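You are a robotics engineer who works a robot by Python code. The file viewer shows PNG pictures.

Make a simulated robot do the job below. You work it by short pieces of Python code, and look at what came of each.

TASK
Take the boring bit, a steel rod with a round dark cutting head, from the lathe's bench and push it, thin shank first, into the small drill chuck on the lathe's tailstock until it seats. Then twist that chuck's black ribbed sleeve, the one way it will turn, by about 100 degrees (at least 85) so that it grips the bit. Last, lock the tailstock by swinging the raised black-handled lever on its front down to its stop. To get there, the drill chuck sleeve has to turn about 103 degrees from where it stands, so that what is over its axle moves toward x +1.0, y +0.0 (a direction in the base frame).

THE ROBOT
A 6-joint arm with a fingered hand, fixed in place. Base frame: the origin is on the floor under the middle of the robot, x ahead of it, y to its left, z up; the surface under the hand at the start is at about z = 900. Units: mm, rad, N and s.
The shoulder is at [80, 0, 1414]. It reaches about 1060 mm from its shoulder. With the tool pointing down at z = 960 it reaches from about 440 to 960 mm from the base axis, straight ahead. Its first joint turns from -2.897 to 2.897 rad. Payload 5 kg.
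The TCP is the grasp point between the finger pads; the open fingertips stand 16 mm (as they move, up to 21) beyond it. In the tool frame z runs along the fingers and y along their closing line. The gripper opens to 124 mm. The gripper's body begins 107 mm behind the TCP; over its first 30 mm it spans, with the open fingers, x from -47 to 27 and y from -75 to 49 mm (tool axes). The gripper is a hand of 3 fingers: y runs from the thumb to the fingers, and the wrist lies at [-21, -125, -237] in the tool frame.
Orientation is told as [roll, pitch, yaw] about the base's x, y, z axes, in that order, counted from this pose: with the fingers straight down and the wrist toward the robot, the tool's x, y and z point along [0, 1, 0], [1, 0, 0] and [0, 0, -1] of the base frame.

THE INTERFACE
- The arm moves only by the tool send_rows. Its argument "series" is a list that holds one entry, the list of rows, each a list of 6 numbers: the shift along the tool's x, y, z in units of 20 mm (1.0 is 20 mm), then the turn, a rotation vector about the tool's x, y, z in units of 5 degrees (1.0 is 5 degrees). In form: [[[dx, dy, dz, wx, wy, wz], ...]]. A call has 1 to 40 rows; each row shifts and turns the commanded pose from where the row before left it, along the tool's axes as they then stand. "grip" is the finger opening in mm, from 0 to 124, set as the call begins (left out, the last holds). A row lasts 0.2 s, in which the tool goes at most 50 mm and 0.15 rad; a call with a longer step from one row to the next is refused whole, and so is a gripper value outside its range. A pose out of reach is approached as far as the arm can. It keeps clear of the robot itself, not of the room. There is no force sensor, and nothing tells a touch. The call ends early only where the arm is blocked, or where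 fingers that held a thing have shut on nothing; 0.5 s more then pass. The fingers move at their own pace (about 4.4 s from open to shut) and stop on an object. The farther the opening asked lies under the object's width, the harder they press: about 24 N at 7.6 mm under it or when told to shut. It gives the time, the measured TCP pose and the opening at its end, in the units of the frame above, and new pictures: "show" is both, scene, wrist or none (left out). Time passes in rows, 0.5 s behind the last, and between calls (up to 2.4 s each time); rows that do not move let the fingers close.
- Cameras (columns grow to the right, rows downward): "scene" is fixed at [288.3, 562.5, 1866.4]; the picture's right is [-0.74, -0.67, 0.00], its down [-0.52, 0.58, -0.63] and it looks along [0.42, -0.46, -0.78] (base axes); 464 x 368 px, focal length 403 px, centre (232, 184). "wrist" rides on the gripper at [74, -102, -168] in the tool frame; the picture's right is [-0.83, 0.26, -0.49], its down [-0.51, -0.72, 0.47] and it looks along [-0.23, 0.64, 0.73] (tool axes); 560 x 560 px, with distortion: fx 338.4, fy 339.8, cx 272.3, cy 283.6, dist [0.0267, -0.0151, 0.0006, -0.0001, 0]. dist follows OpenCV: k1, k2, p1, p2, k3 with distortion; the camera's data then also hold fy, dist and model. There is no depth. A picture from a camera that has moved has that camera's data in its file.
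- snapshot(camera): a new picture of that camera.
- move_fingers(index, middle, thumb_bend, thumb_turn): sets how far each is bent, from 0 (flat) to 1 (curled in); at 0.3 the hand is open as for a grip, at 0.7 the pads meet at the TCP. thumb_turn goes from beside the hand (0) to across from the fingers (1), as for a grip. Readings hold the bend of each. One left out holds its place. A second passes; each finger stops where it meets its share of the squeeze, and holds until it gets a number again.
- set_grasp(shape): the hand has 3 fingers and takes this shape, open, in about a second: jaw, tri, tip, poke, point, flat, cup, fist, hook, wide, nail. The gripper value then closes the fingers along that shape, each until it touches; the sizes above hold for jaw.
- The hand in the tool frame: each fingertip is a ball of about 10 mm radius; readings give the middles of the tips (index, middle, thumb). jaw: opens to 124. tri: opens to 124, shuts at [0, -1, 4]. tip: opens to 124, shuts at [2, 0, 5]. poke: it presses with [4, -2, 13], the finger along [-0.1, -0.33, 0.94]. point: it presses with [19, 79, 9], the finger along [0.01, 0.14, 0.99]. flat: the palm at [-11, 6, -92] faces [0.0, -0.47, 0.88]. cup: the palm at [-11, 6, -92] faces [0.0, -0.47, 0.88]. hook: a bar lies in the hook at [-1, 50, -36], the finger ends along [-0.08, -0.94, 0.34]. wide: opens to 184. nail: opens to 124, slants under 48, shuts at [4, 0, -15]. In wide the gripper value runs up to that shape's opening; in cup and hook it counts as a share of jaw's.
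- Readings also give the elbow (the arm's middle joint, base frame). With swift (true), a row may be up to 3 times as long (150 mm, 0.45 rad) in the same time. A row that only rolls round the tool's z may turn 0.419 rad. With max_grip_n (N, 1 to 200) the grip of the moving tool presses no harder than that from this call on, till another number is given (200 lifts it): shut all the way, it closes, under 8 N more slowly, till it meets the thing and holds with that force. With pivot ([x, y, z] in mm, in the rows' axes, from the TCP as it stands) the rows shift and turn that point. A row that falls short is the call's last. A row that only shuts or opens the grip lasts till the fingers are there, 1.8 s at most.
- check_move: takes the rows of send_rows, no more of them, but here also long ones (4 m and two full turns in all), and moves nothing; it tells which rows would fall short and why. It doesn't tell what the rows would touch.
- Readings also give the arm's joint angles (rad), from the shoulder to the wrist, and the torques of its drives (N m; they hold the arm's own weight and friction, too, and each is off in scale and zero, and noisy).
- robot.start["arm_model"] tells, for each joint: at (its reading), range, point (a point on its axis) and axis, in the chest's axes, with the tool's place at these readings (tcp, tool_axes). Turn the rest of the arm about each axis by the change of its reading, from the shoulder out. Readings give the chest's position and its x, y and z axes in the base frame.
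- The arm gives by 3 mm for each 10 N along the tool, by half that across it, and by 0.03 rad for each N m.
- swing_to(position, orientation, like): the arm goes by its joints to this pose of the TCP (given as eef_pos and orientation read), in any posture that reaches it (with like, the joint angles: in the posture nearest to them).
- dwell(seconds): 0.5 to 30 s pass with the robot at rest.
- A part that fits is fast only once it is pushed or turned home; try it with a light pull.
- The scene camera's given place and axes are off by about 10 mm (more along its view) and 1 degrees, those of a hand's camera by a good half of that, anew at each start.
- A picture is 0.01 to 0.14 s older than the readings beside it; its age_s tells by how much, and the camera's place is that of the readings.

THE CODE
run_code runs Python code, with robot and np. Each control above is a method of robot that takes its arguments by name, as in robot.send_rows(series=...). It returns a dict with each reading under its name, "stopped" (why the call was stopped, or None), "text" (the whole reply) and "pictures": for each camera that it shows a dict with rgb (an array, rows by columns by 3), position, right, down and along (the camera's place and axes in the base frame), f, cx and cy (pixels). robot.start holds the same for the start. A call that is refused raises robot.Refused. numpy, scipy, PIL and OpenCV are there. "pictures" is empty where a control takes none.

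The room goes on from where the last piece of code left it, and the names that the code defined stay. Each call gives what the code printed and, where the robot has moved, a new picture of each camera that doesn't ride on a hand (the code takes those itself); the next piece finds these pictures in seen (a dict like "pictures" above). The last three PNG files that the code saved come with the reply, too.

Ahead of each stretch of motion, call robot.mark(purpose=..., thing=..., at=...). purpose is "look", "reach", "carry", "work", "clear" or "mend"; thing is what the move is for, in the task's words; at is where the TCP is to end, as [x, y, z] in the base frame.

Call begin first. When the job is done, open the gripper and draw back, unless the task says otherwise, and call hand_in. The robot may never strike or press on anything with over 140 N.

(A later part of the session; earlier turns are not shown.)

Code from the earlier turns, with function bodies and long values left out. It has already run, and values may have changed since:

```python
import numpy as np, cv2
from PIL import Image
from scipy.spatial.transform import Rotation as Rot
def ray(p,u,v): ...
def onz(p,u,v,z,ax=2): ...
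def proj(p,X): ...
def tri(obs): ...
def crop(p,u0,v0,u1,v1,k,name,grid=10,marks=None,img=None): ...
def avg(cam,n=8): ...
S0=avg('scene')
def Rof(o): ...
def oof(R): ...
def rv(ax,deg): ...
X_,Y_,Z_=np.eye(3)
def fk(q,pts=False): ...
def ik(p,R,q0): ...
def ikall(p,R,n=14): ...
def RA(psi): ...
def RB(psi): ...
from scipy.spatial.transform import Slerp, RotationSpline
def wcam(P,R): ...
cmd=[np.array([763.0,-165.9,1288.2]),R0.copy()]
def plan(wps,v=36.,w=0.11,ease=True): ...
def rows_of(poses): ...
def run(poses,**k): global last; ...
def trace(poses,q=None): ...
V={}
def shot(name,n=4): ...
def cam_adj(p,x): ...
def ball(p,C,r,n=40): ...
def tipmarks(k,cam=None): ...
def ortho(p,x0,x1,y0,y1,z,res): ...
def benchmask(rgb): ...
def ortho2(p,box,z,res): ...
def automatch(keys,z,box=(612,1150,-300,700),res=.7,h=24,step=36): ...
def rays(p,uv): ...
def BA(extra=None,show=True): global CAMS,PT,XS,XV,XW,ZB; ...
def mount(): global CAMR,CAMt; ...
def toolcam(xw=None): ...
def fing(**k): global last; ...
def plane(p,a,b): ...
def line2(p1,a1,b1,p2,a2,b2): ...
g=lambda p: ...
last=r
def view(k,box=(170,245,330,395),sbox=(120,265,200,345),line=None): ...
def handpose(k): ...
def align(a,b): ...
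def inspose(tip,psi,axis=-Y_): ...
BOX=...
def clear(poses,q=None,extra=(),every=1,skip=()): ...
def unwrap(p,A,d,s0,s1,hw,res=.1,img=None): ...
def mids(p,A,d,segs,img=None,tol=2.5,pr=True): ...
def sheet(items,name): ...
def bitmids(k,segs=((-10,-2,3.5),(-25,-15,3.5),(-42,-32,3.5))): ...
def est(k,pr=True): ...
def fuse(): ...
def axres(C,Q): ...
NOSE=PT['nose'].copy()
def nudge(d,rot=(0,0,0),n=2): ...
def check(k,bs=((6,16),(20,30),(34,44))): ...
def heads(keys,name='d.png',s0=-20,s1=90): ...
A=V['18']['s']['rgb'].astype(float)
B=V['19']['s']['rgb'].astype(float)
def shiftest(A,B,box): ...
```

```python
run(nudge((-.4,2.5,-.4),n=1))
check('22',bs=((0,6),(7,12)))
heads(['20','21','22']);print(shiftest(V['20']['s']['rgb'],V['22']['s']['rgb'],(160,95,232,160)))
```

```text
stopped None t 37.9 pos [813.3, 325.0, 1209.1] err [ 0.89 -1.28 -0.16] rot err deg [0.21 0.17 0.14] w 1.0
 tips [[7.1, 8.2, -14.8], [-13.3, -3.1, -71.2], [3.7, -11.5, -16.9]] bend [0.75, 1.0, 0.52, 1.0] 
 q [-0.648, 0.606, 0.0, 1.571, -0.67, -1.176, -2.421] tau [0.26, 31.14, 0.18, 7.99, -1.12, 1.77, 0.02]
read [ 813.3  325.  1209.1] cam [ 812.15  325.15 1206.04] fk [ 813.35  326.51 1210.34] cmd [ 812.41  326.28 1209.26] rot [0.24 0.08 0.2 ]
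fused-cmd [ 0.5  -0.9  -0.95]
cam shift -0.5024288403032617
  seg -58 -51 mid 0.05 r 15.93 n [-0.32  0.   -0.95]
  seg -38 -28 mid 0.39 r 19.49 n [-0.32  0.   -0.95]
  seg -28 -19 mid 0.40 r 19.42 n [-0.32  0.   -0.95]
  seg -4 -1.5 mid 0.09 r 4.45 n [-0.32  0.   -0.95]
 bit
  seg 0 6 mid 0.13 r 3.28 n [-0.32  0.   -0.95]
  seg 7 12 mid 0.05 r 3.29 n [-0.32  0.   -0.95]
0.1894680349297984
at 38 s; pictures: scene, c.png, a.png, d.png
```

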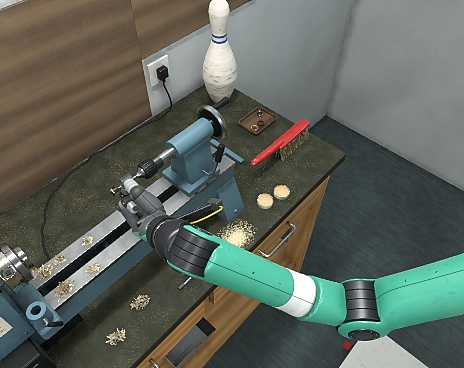

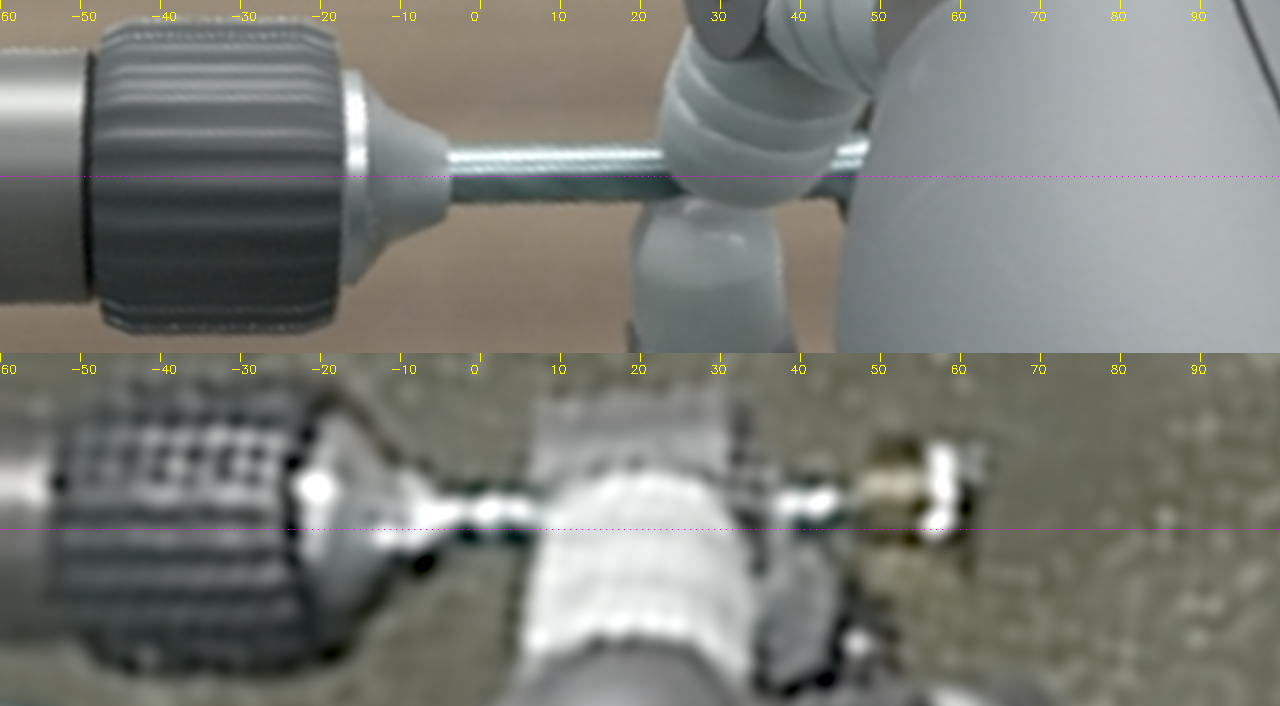

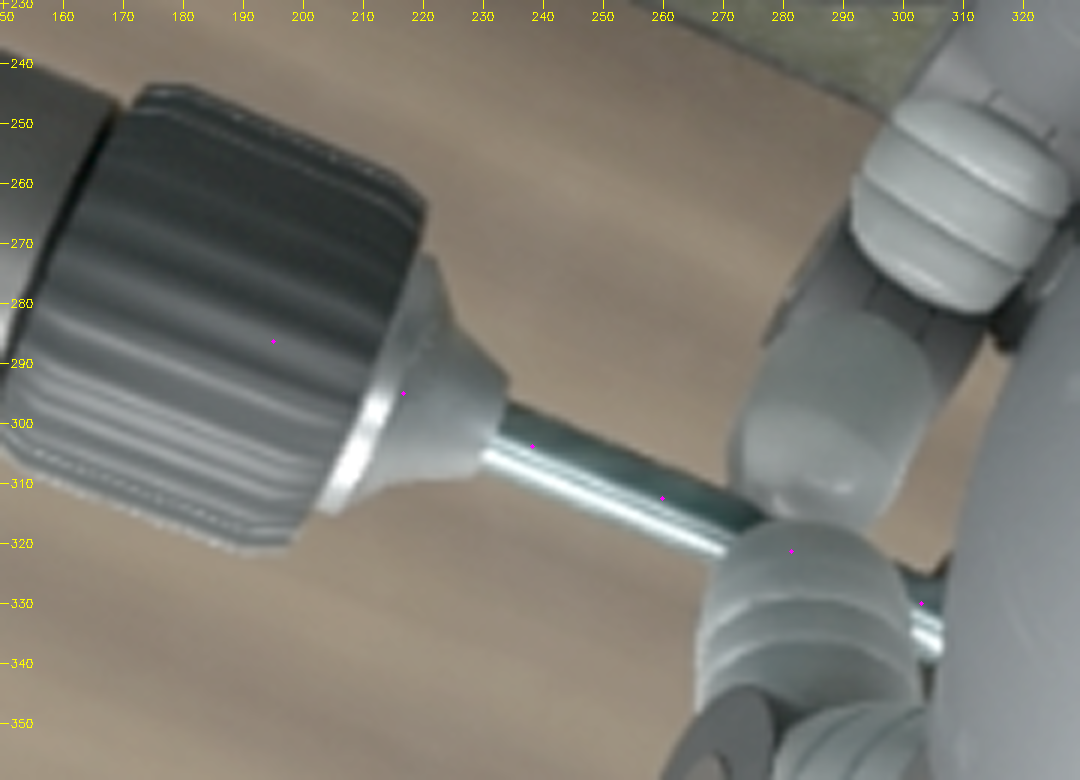

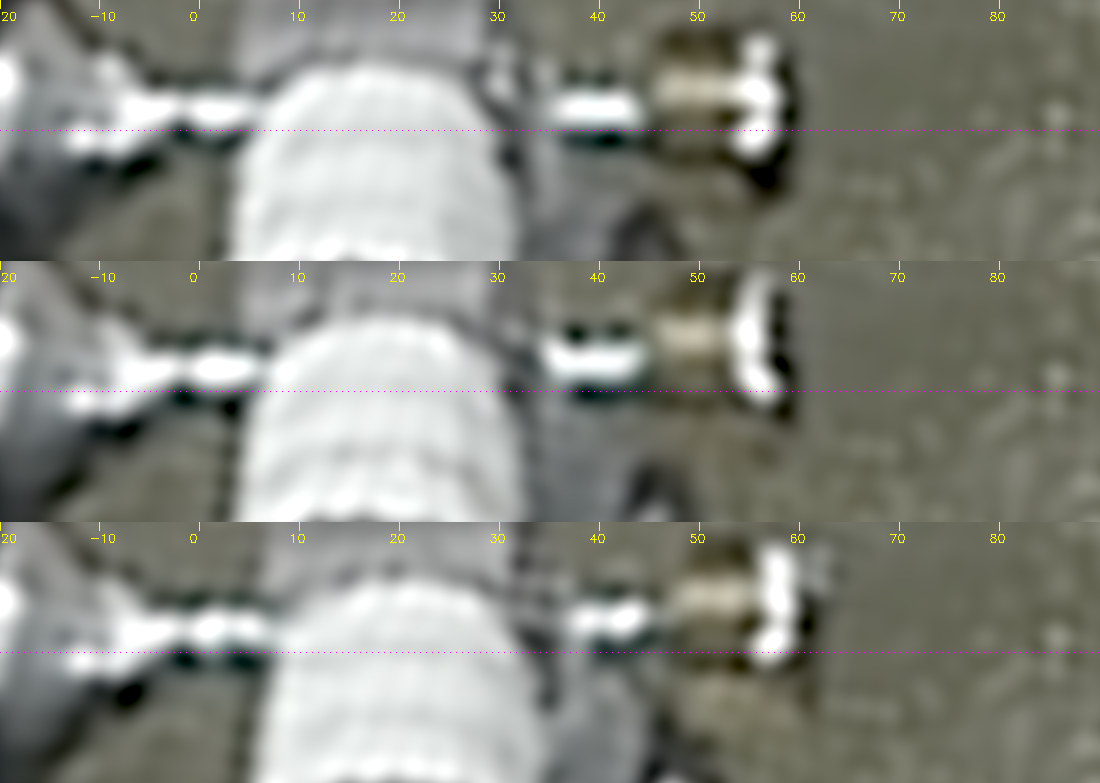

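```python
run(nudge((-.2,-7,.1),n=3))
check('23',bs=((0,6),(7,12)))
heads(['20','21','23']);print(shiftest(V['20']['s']['rgb'],V['23']['s']['rgb'],(160,95,232,160)))
```

```text
stopped None t 38.7 pos [813.6, 321.6, 1209.2] err [ 1.39  2.32 -0.16] rot err deg [0.23 0.12 0.2 ] w 1.1
 tips [[7.1, 8.2, -14.8], [-13.3, -3.1, -71.2], [3.7, -11.5, -16.9]] bend [0.75, 1.0, 0.52, 1.0] 
 q [-0.642, 0.599, 0.0, 1.581, -0.663, -1.178, -2.428] tau [6.25, 30.57, 0.0, 8.22, -2.41, 1.0, 0.22]
read [ 813.6  321.6 1209.2] cam [ 812.94  322.28 1206.54] fk [ 813.09  321.87 1208.71] cmd [ 812.21  319.28 1209.36] rot [0.25 0.08 0.21]
fused-cmd [ 1.05  2.62 -1.19]
cam shift -0.0775416623677101
  seg -58 -51 mid 0.01 r 15.91 n [-0.32  0.   -0.95]
  seg -38 -28 mid 0.36 r 19.42 n [-0.32  0.   -0.95]
  seg -28 -19 mid 0.37 r 19.34 n [-0.32  0.   -0.95]
  seg -4 -1.5 mid 0.83 r 5.21 n [-0.32  0.   -0.95]
 bit
  seg 0 6 mid -0.12 r 3.24 n [-0.32  0.   -0.95]
  seg 7 12 mid -0.18 r 3.27 n [-0.32  0.   -0.95]
0.21923668813587846
at 39 s; pictures: scene, c.png, a.png, d.png
```

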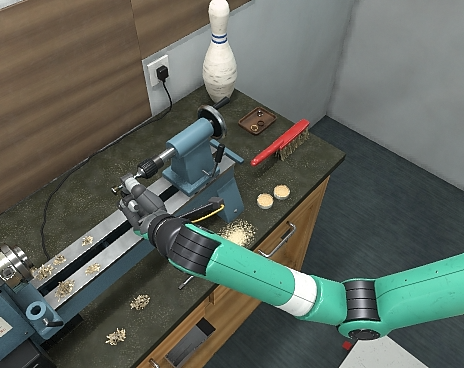

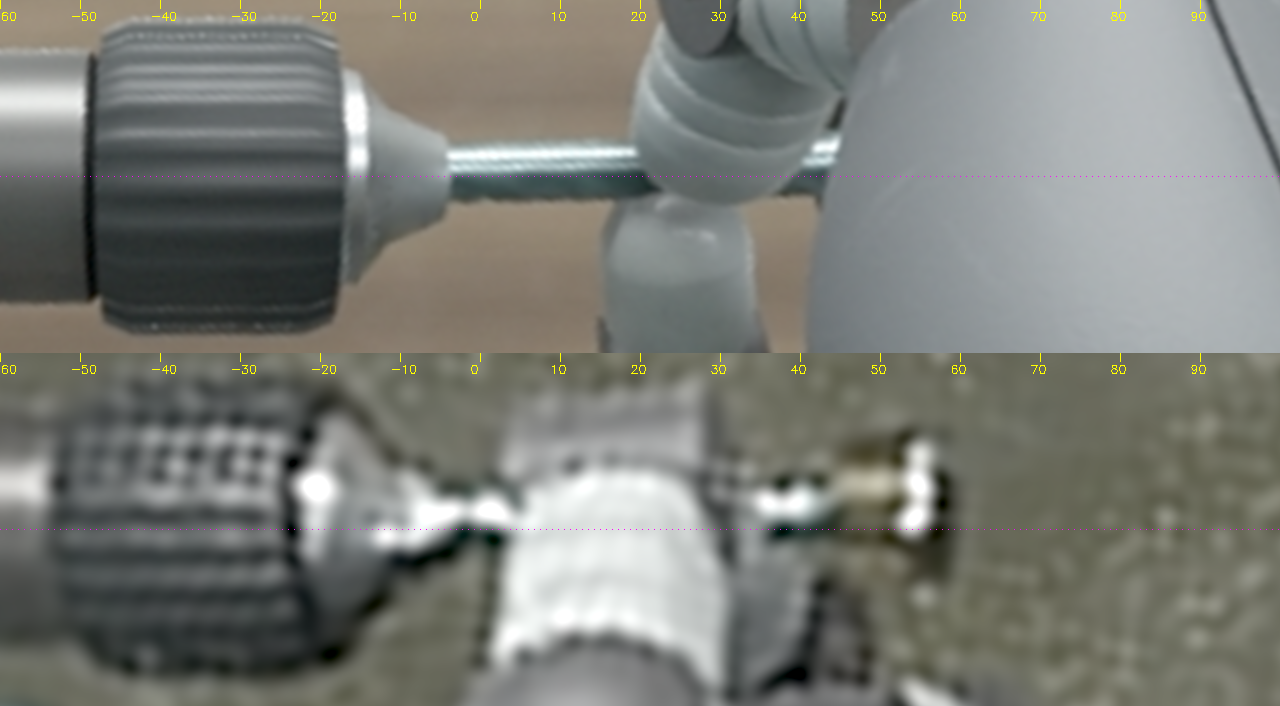

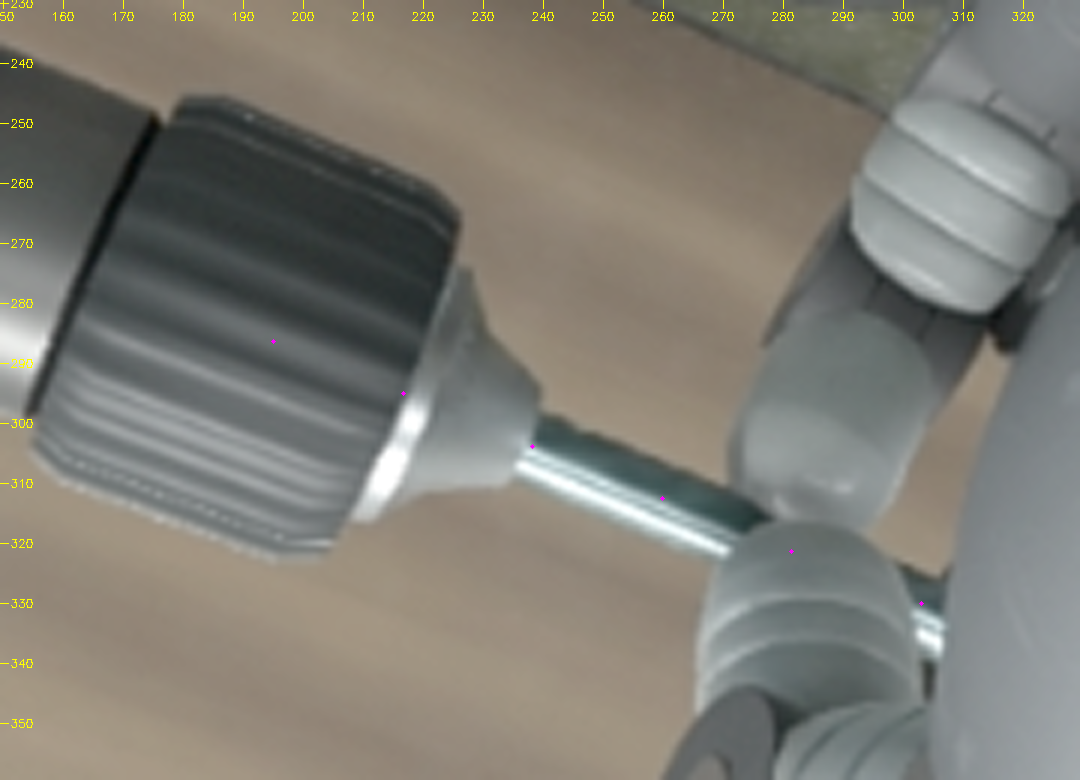

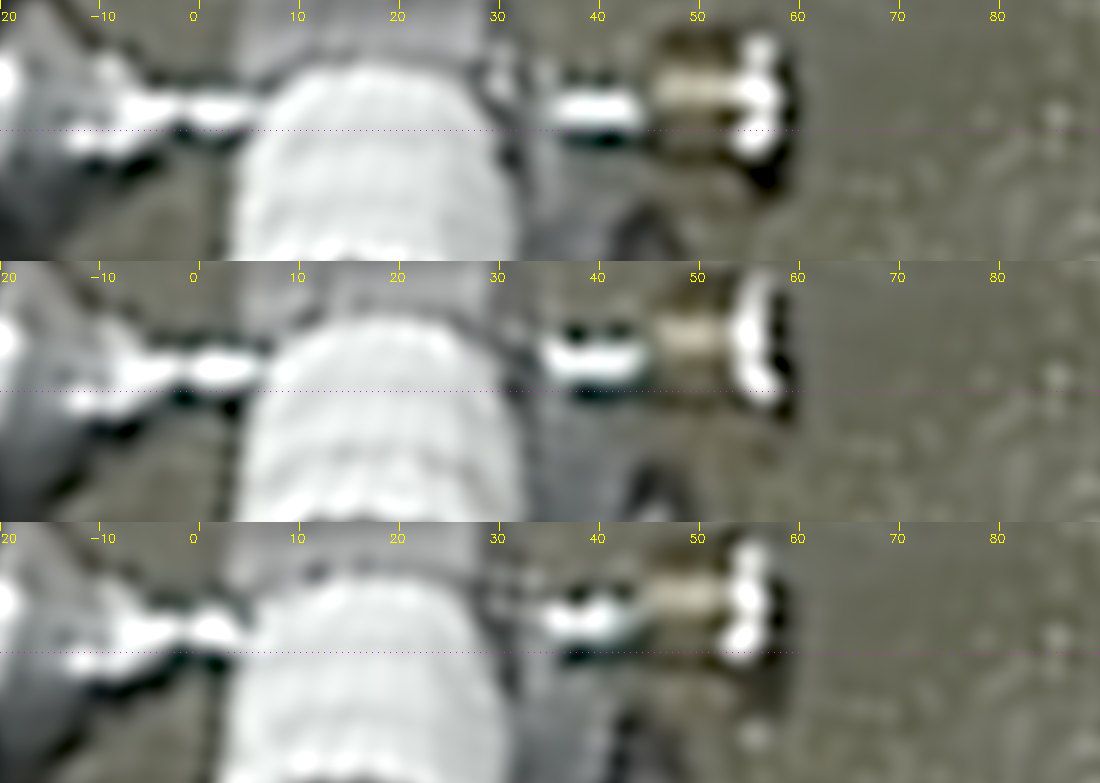

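```python
NOSE2=NOSE+[0,-3.7,0]
p0,R_=cmd[0].copy(),cmd[1].copy()
back=np.array([-np.cos(np.radians(13)),0,-np.sin(np.radians(13))])
robot.mark(purpose='clear',thing='boring bit',at=[round(float(x)) for x in p0+back*68])
run([(p0,R_)]*5+[(p0+back*d,R_) for d in (5,17,35,53,64,68)],grip=40,max_grip_n=200)
w,s=shot('24');est('24');fuse();CAMS['24']=cam_adj(V['24']['w'],XW)
heads(['21','23','24'])
sheet([unwrap(CAMS['24'],NOSE2,Y_,-70,80,22,.125)],'c.png')
```

```text
stopped None t 42.3 pos [746.0, 318.3, 1192.4] err [ 0.05 -0.98 -1.66] rot err deg [0.15 0.21 0.25] w 39.8
 tips [[4.2, 30.0, -14.9], [-13.2, -3.5, -57.3], [3.0, -30.8, -15.7]] bend [0.68, 0.93, 0.5, 1.0] 
 q [-0.712, 0.468, 0.0, 1.766, -0.709, -1.255, -2.417] tau [0.53, 26.94, -0.14, 7.97, -1.15, 1.66, 0.0]
read [ 746.   318.3 1192.4] cam [ 745.    318.49 1190.73] fk [ 746.14  318.55 1194.08] cmd [ 745.95  319.28 1194.06] rot [0.21 0.16 0.19]
at 42 s; pictures: scene, w_24.png, d.png, c.png
```

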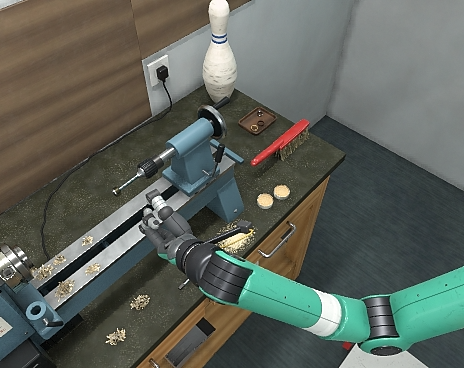

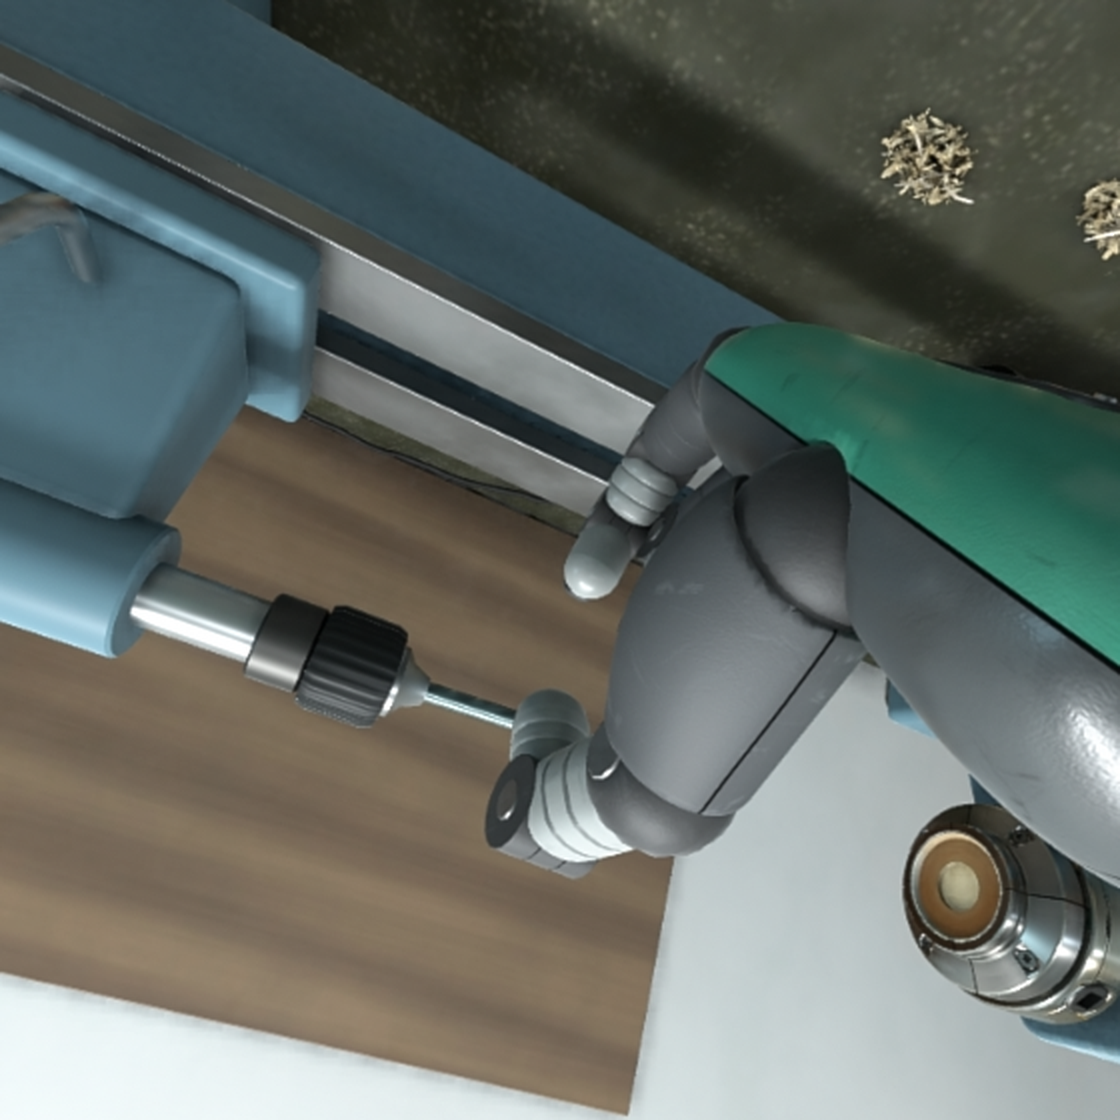

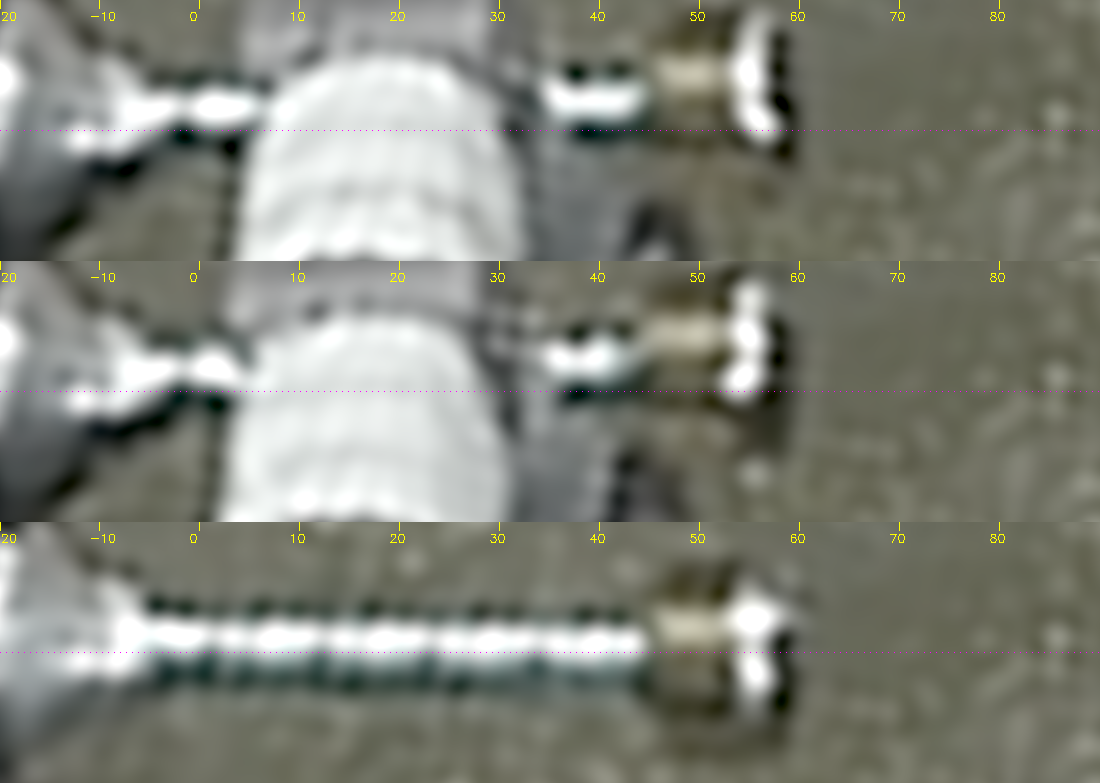

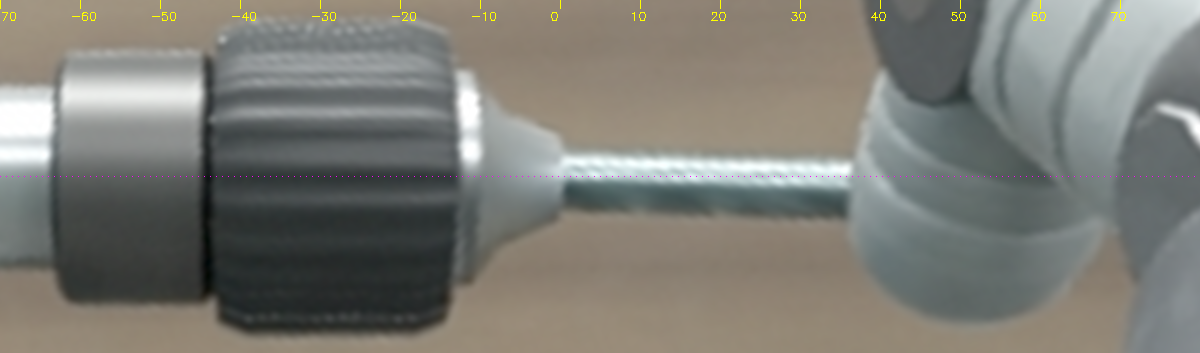

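```python
SLV=NOSE2+[0,-28.5,0]
GT=np.array([-3.5,0,2.5])
def slpose(psi,back=0.,off=(0,0,0)):
    R=RA(psi);return SLV+np.array(off)-R@(GT+[0,0,back]),R
q0=np.array(last['joint angles'])
PRE=slpose(2,58,(0,0,1));q1,e=ik(*PRE,[-0.45,0.36,0,1.41,-2.48,-0.6,2.29]);print(q1,e)
ts=np.linspace(0,1,9)[1:-1]
E0=cmd[1]@fk(q0)[1].T
wp=[(cmd[0]*(1-t)+PRE[0]*t+np.array([-8,0,0])*np.sin(np.pi*t),fk(q0*(1-t)+q1*t)[1]) for t in ts]+[PRE]
ps=plan(wp,v=30,w=.14)
HJ=[((8,72,4),12),((-16,72,4),12),((0,-72,3),12),((0,78,-35),14)]
BOX['bit']=((789,289,1193),(811,356,1216));BOX['chuck']=((780,190,1185),(820,277,1225))
clear(ps,extra=HJ,every=2);print(len(ps),robot.check_move(series=[rows_of(ps)])['text'])
print('direct');Rv=Rot.from_matrix(cmd[1].T@PRE[1]).as_rotvec();print(np.degrees(Rv))
ps_d=plan([PRE],v=30,w=.14);clear(ps_d,extra=HJ,every=2)
print('twist');clear([slpose(a) for a in range(2,120,8)],q=q1,skip=('chuck','nose','bit'))
```

```text
[-0.53  0.2   0.    1.68 -2.24 -0.55  2.  ] 3.330091465919467e-13
0 [ 746.  319. 1194.] [-0.72  0.47  0.    1.75 -0.74 -1.24 -2.36] e0.0 dq0.05 clear 23 h14 bed
2 [ 744.  316. 1195.] [-0.74  0.48  0.    1.7  -0.86 -1.2  -2.07] e0.0 dq0.17 clear 25 h14 bed
4 [ 742.  312. 1196.] [-0.77  0.5   0.    1.63 -1.   -1.18 -1.72] e0.0 dq0.17 clear 31 h12 bit
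6 [ 740.  308. 1197.] [-0.78  0.51  0.    1.57 -1.14 -1.14 -1.37] e0.0 dq0.17 clear 14 h12 bit
8 [ 738.  304. 1198.] [-0.79  0.52  0.    1.53 -1.27 -1.12 -1.03] e0.0 dq0.17 clear -4 h12 bit
10 [ 736.  300. 1199.] [-0.79  0.52  0.    1.5  -1.4  -1.1  -0.69] e0.0 dq0.17 clear -12 h12 bit
12 [ 735.  295. 1200.] [-0.78  0.5   0.    1.5  -1.51 -1.06 -0.36] e0.0 dq0.16 clear -12 h11 bit
14 [ 735.  291. 1201.] [-0.77  0.47  0.    1.5  -1.63 -1.03 -0.02] e0.0 dq0.17 clear -7 h11 bit
16 [ 735.  286. 1202.] [-0.76  0.43  0.    1.53 -1.74 -0.98  0.31] e0.0 dq0.17 clear 11 h11 bit
18 [ 735.  282. 1203.] [-0.73  0.37  0.    1.57 -1.83 -0.9   0.65] e0.0 dq0.17 clear 28 h11 bit
20 [ 736.  277. 1205.] [-0.69  0.32  0.    1.6  -1.94 -0.83  1.01] e0.0 dq0.18 clear 41 h11 chuck
22 [ 737.  272. 1206.] [-0.63  0.26  0.    1.64 -2.05 -0.73  1.39] e0.0 dq0.20 clear 46 h11 chuck
24 [ 739.  267. 1207.] [-0.56  0.22  0.    1.68 -2.15 -0.61  1.77] e0.0 dq0.20 clear 47 h13 bed
26 [ 740.  264. 1208.] [-0.53  0.2   0.    1.68 -2.24 -0.55  2.  ] e0.0 dq0.07 clear 47 h13 bed
27 every row is in reach
fingertips at the last pose, as now bent (base frame): [[727.0, 269.0, 1237.0], [684.0, 252.0, 1205.0], [724.0, 268.0, 1176.0]]
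direct
[ -7.6   25.6  171.42]
0 [ 746.  319. 1194.] [-0.71  0.46  0.    1.77 -0.69 -1.25 -2.39] e0.0 dq0.02 clear 23 h14 bed
2 [ 745.  314. 1195.] [-0.67  0.43  0.    1.84 -0.57 -1.18 -2.26] e0.0 dq0.08 clear 29 h14 bed
4 [ 745.  309. 1197.] [-0.63  0.39  0.    1.9  -0.42 -1.08 -2.1 ] e0.0 dq0.08 clear 34 h12 bit
6 [ 744.  304. 1198.] [-0.58  0.34  0.    1.94 -0.29 -0.95 -1.94] e0.0 dq0.08 clear 23 h12 bit
8 [ 744.  299. 1199.] [-0.53  0.3   0.    1.96 -0.18 -0.79 -1.78] e0.0 dq0.08 clear 18 h12 bit
10 [ 743.  294. 1200.] [-0.5   0.25  0.    1.96 -0.09 -0.62 -1.6 ] e0.0 dq0.09 clear 17 h11 bit
12 [ 742.  289. 1201.] [-0.47  0.22  0.    1.94 -0.03 -0.43 -1.4 ] e0.0 dq0.11 clear 18 h11 bit
14 [ 742.  284. 1203.] [-0.46  0.19  0.    1.9  -0.1  -0.24 -1.09] e0.0 dq0.18 clear 23 h11 bit
16 [ 741.  279. 1204.] [-0.46  0.17  0.    1.85 -0.99 -0.09  0.03] e0.0 dq0.80 clear 28 h13 tbody
18 [ 741.  274. 1205.] [-0.47  0.17  0.    1.8  -2.17 -0.2   1.45] e0.0 dq0.43 clear 35 h13 tbody
20 [ 740.  269. 1206.] [-0.5   0.18  0.    1.74 -2.28 -0.38  1.8 ] e0.0 dq0.14 clear 46 h13 tbody
22 [ 740.  265. 1207.] [-0.52  0.2   0.    1.69 -2.25 -0.53  1.97] e0.0 dq0.07 clear 47 h13 bed
23 [ 740.  264. 1208.] [-0.53  0.2   0.    1.68 -2.24 -0.55  2.  ] e0.0 dq0.03 clear 47 h13 bed
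twist
0 [ 798.  264. 1205.] [-0.47  0.32  0.    1.51 -2.35 -0.55  2.15] e0.0 dq0.18 clear 44 h1 tbody
1 [ 798.  264. 1205.] [-0.48  0.31  0.    1.62 -1.91 -0.46  1.71] e0.0 dq0.44 clear 46 h1 tbody
2 [ 798.  264. 1205.] [-0.49  0.32  0.    1.71 -1.4  -0.47  1.2 ] e0.0 dq0.51 clear 50 h1 tbody
3 [ 798.  264. 1206.] [-0.5   0.34  0.    1.78 -1.01 -0.58  0.82] e0.0 dq0.39 clear 53 h1 tbody
4 [ 798.  264. 1206.] [-0.49  0.39  0.    1.83 -0.77 -0.75  0.59] e0.0 dq0.24 clear 52 h4 tbody
5 [ 798.  264. 1206.] [-0.49  0.45  0.    1.84 -0.62 -0.93  0.45] e0.0 dq0.18 clear 52 h4 tbody
6 [ 798.  264. 1206.] [-0.48  0.52  0.    1.84 -0.52 -1.1   0.37] e0.0 dq0.18 clear 53 h4 tbody
7 [ 799.  264. 1207.] [-0.46  0.6   0.    1.8  -0.45 -1.27  0.32] e0.0 dq0.17 clear 53 h1 tbody
8 [ 799.  264. 1207.] [-0.45  0.69  0.    1.75 -0.39 -1.43  0.29] e0.0 dq0.15 clear 50 h1 tbody
9 [ 799.  264. 1207.] [-0.43  0.78  0.    1.66 -0.34 -1.56  0.27] e0.0 dq0.13 clear 47 h1 tbody
10 [ 800.  264. 1207.] [-0.41  0.86  0.    1.56 -0.29 -1.67  0.27] e0.0 dq0.11 clear 44 h1 tbody
11 [ 800.  264. 1207.] [-0.39  0.95  0.    1.43 -0.23 -1.77  0.27] e0.0 dq0.13 clear 42 h1 tbody
12 [ 800.  264. 1207.] [-0.37  1.04  0.    1.28 -0.18 -1.84  0.28] e0.0 dq0.15 clear 42 h1 tbody
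13 [ 801.  264. 1207.] [-0.35  1.14  0.    1.09 -0.13 -1.88  0.29] e0.0 dq0.19 clear 43 h1 tbody
14 [ 801.  264. 1207.] [-0.33  1.26  0.    0.84 -0.08 -1.88  0.3 ] e0.0 dq0.24 clear 45 h1 tbody
at 42 s; pictures: scene
```

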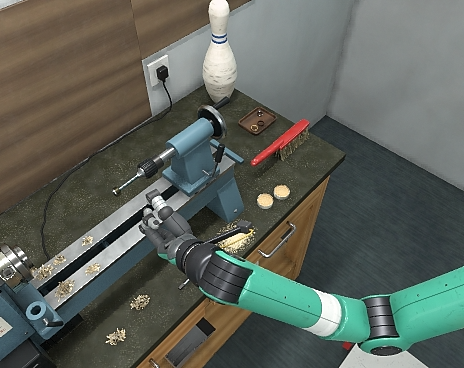

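```python
Rd=Slerp([0,1],Rot.from_matrix([cmd[1],PRE[1]]))
wp=[(cmd[0]*(1-t)+PRE[0]*t+np.array([-28,0,0])*np.sin(np.pi*t),Slerp([0,1],Rot.from_matrix([fk(q0*(1-t)+q1*t)[1],Rd(t).as_matrix()]))(.45).as_matrix()) for t in ts]+[PRE]
ps=plan(wp,v=30,w=.142)
clear(ps,extra=HJ,every=2);print(len(ps),robot.check_move(series=[rows_of(ps)])['text'],max(np.linalg.norm(r[3:]) for r in rows_of(ps))*np.radians(5))
```

```text
0 [ 745.  319. 1194.] [-0.72  0.47  0.    1.76 -0.72 -1.25 -2.37] e0.0 dq0.04 clear 23 h14 bed
2 [ 738.  315. 1195.] [-0.73  0.45  0.    1.77 -0.76 -1.19 -2.13] e0.0 dq0.15 clear 28 h14 bed
4 [ 731.  310. 1196.] [-0.74  0.42  0.    1.79 -0.81 -1.12 -1.83] e0.0 dq0.14 clear 33 h12 bit
6 [ 725.  306. 1197.] [-0.74  0.39  0.    1.8  -0.88 -1.04 -1.53] e0.0 dq0.16 clear 20 h12 bit
8 [ 720.  301. 1199.] [-0.74  0.35  0.    1.82 -0.95 -0.93 -1.22] e0.0 dq0.16 clear 13 h12 bit
10 [ 716.  297. 1200.] [-0.73  0.31  0.    1.83 -1.06 -0.82 -0.88] e0.0 dq0.17 clear 16 h11 bit
12 [ 715.  292. 1201.] [-0.72  0.28  0.    1.83 -1.21 -0.72 -0.5 ] e0.0 dq0.20 clear 18 h11 bit
14 [ 715.  287. 1202.] [-0.69  0.24  0.    1.82 -1.38 -0.63 -0.08] e0.0 dq0.22 clear 25 h11 bit
16 [ 717.  283. 1203.] [-0.66  0.22  0.    1.8  -1.61 -0.56  0.39] e0.0 dq0.23 clear 38 h11 bit
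18 [ 722.  278. 1204.] [-0.63  0.2   0.    1.77 -1.85 -0.54  0.9 ] e0.0 dq0.26 clear 50 h11 bit
20 [ 728.  272. 1206.] [-0.59  0.19  0.    1.74 -2.05 -0.54  1.38] e0.0 dq0.24 clear 52 h11 chuck
22 [ 735.  267. 1207.] [-0.55  0.2   0.    1.71 -2.19 -0.54  1.8 ] e0.0 dq0.20 clear 48 h13 bed
24 [ 740.  264. 1208.] [-0.53  0.2   0.    1.68 -2.24 -0.55  2.  ] e0.0 dq0.06 clear 47 h13 bed
25 every row is in reach
fingertips at the last pose, as now bent (base frame): [[727.0, 269.0, 1237.0], [684.0, 252.0, 1205.0], [724.0, 268.0, 1176.0]] 0.13719342010264
at 42 s; pictures: scene
```

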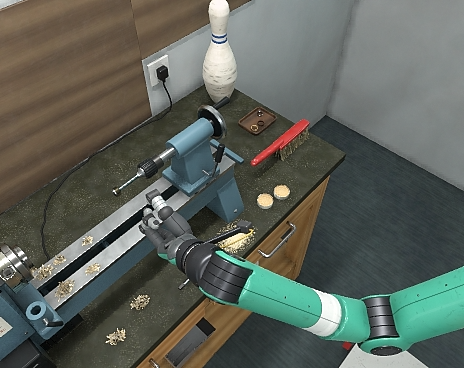

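```python
OFF=np.array([0,0,1.0])
G=slpose(2,0,OFF)
robot.mark(purpose='reach',thing='drill chuck sleeve',at=[round(float(x)) for x in G[0]])
r=robot.set_grasp(shape='jaw');last=r;print(r['gripper_width'],r['fingertips'])
ps=plan(wp,v=30,w=.142)[:-2]+[PRE]+[slpose(2,b_,OFF) for b_ in (44,28,14,4,0)]
print(max(np.linalg.norm(r[3:]) for r in rows_of(ps))*np.radians(5))
ck=robot.check_move(series=[rows_of(ps)])['text'];print(ck)
if 'every row' in ck:
    run(ps,grip=60)
    w,s=shot('25');print(est('25'));fuse();CAMS['25']=cam_adj(V['25']['w'],XW)
    crop(s,95,125,215,235,9,'b.png',img=g(s))
    sheet([unwrap(CAMS['25'],NOSE2,Y_,-70,80,30,.125)],'c.png')
```

```text
116.8 [[8.5, 67.8, 4.7], [-15.9, 68.0, 4.8], [1.8, -69.8, 3.1]]
0.13719342010264
every row is in reach
fingertips at the last pose, as now bent (base frame): [[806.0, 273.0, 1270.0], [806.0, 249.0, 1274.0], [799.0, 266.0, 1135.0]]
stopped None t 49.6 pos [799.5, 264.9, 1205.7] err [1.93 0.54 0.05] rot err deg [0.13 0.1  0.17] w 59.8
 tips [[7.0, 38.9, 4.9], [-15.8, 39.2, 3.7], [0.3, -39.7, 2.8]] bend [0.51, 0.51, 0.5, 1.0] 
 q [-0.471, 0.325, 0.0, 1.508, -2.344, -0.546, 2.143] tau [0.95, 24.29, 0.24, 9.65, -0.54, -0.98, 0.29]
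read [ 799.5  264.9 1205.7] cam [ 798.82  265.37 1204.36] fk [ 799.28  264.85 1206.66] cmd [ 797.57  264.36 1205.65] rot [0.15 0.11 0.17]
(array([ 799.22,  265.05, 1205.44]), array([[-0.  ,  0.04,  1.  ],
       [ 1.  , -0.  ,  0.  ],
       [ 0.  ,  1.  , -0.04]]))
at 50 s; pictures: scene, w_25.png, b.png, c.png
```

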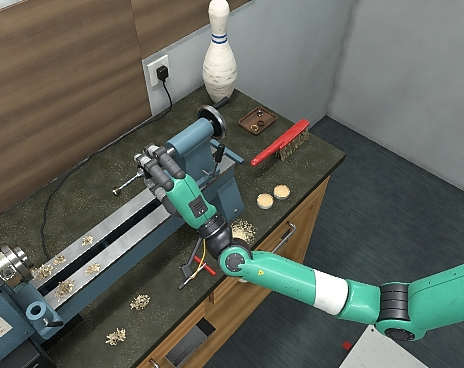

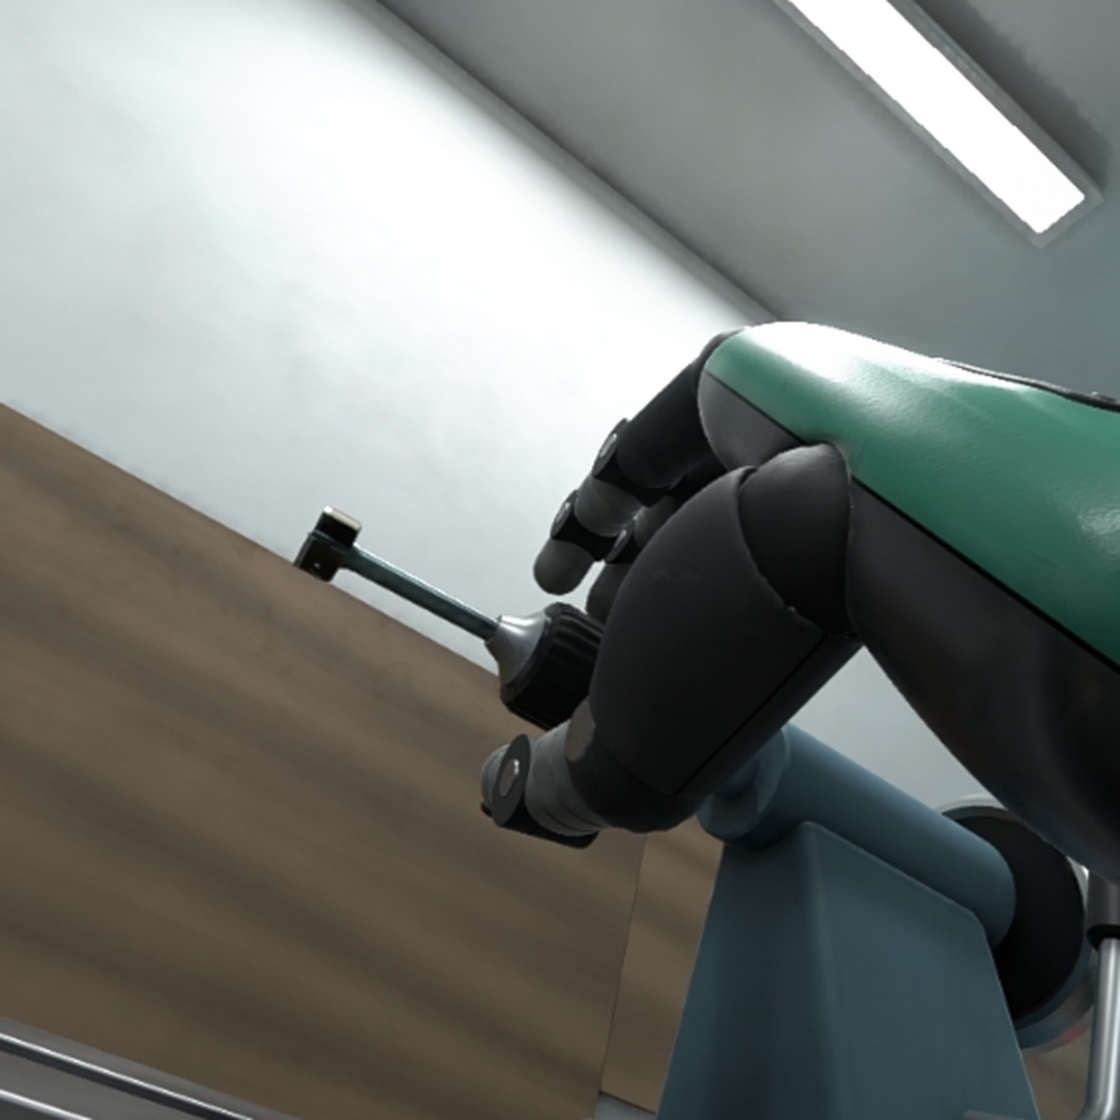

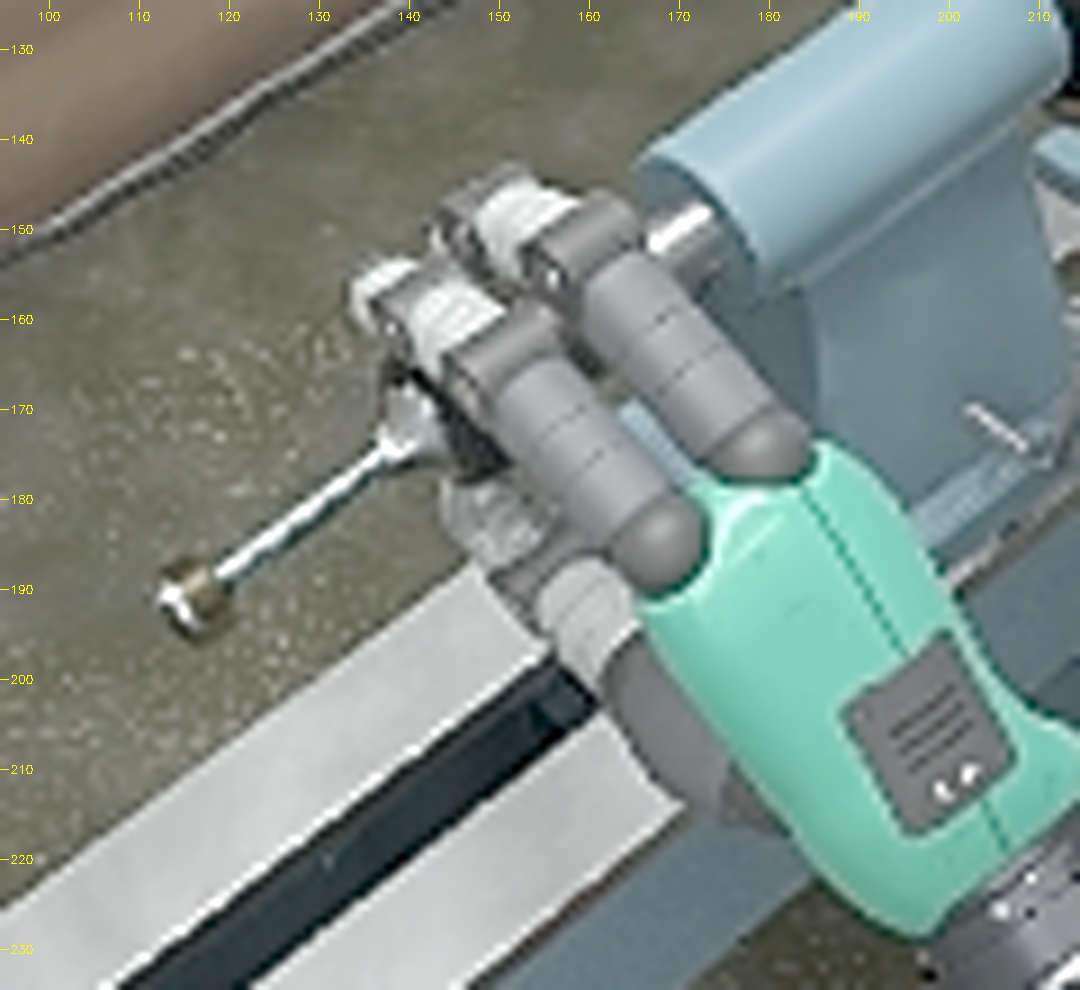

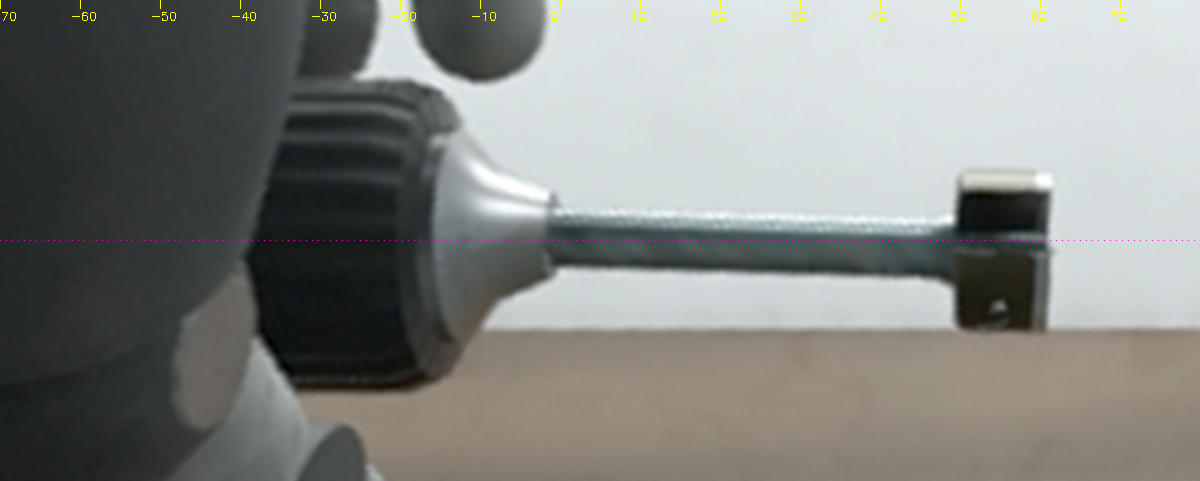

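```python
OFF=np.array([-1.4,-.7,.8])
G=slpose(2,0,OFF)
run([G]*7,grip=24)
def tw(k):
    w,s=shot(k);P_,R_=est(k);fuse();CAMS[k]=cam_adj(V[k]['w'],XW)
    print('psi',np.degrees(np.arctan2(-R_[2,2],R_[0,2])),'axis in tool',R_.T@(SLV-P_))
    crop(w,225,265,325,395,8,'a.png',img=(255*(w['rgb']/255.)**.45).astype(np.uint8))
    crop(s,95,125,215,235,7,'b.png',img=g(s))
tw('26')
```

```text
stopped None t 51.1 pos [797.4, 264.7, 1204.3] err [ 1.23  1.04 -1.15] rot err deg [0.07 0.11 0.29] w 34.1
 tips [[8.3, 26.0, 3.4], [-16.4, 26.3, 4.5], [-0.1, -27.1, 3.6]] bend [0.6, 0.59, 0.59, 1.0] 
 q [-0.471, 0.321, 0.0, 1.51, -2.349, -0.548, 2.147] tau [1.83, 23.59, -0.44, 8.24, -0.57, -1.46, 0.35]
read [ 797.4  264.7 1204.3] cam [ 797.44  266.04 1203.94] fk [ 797.86  264.23 1205.59] cmd [ 796.17  263.66 1205.45] rot [0.06 0.08 0.22]
psi 2.0834040342553335 axis in tool [-4.21  0.21  2.53]
at 51 s; pictures: scene, w_26.png, a.png, b.png
```

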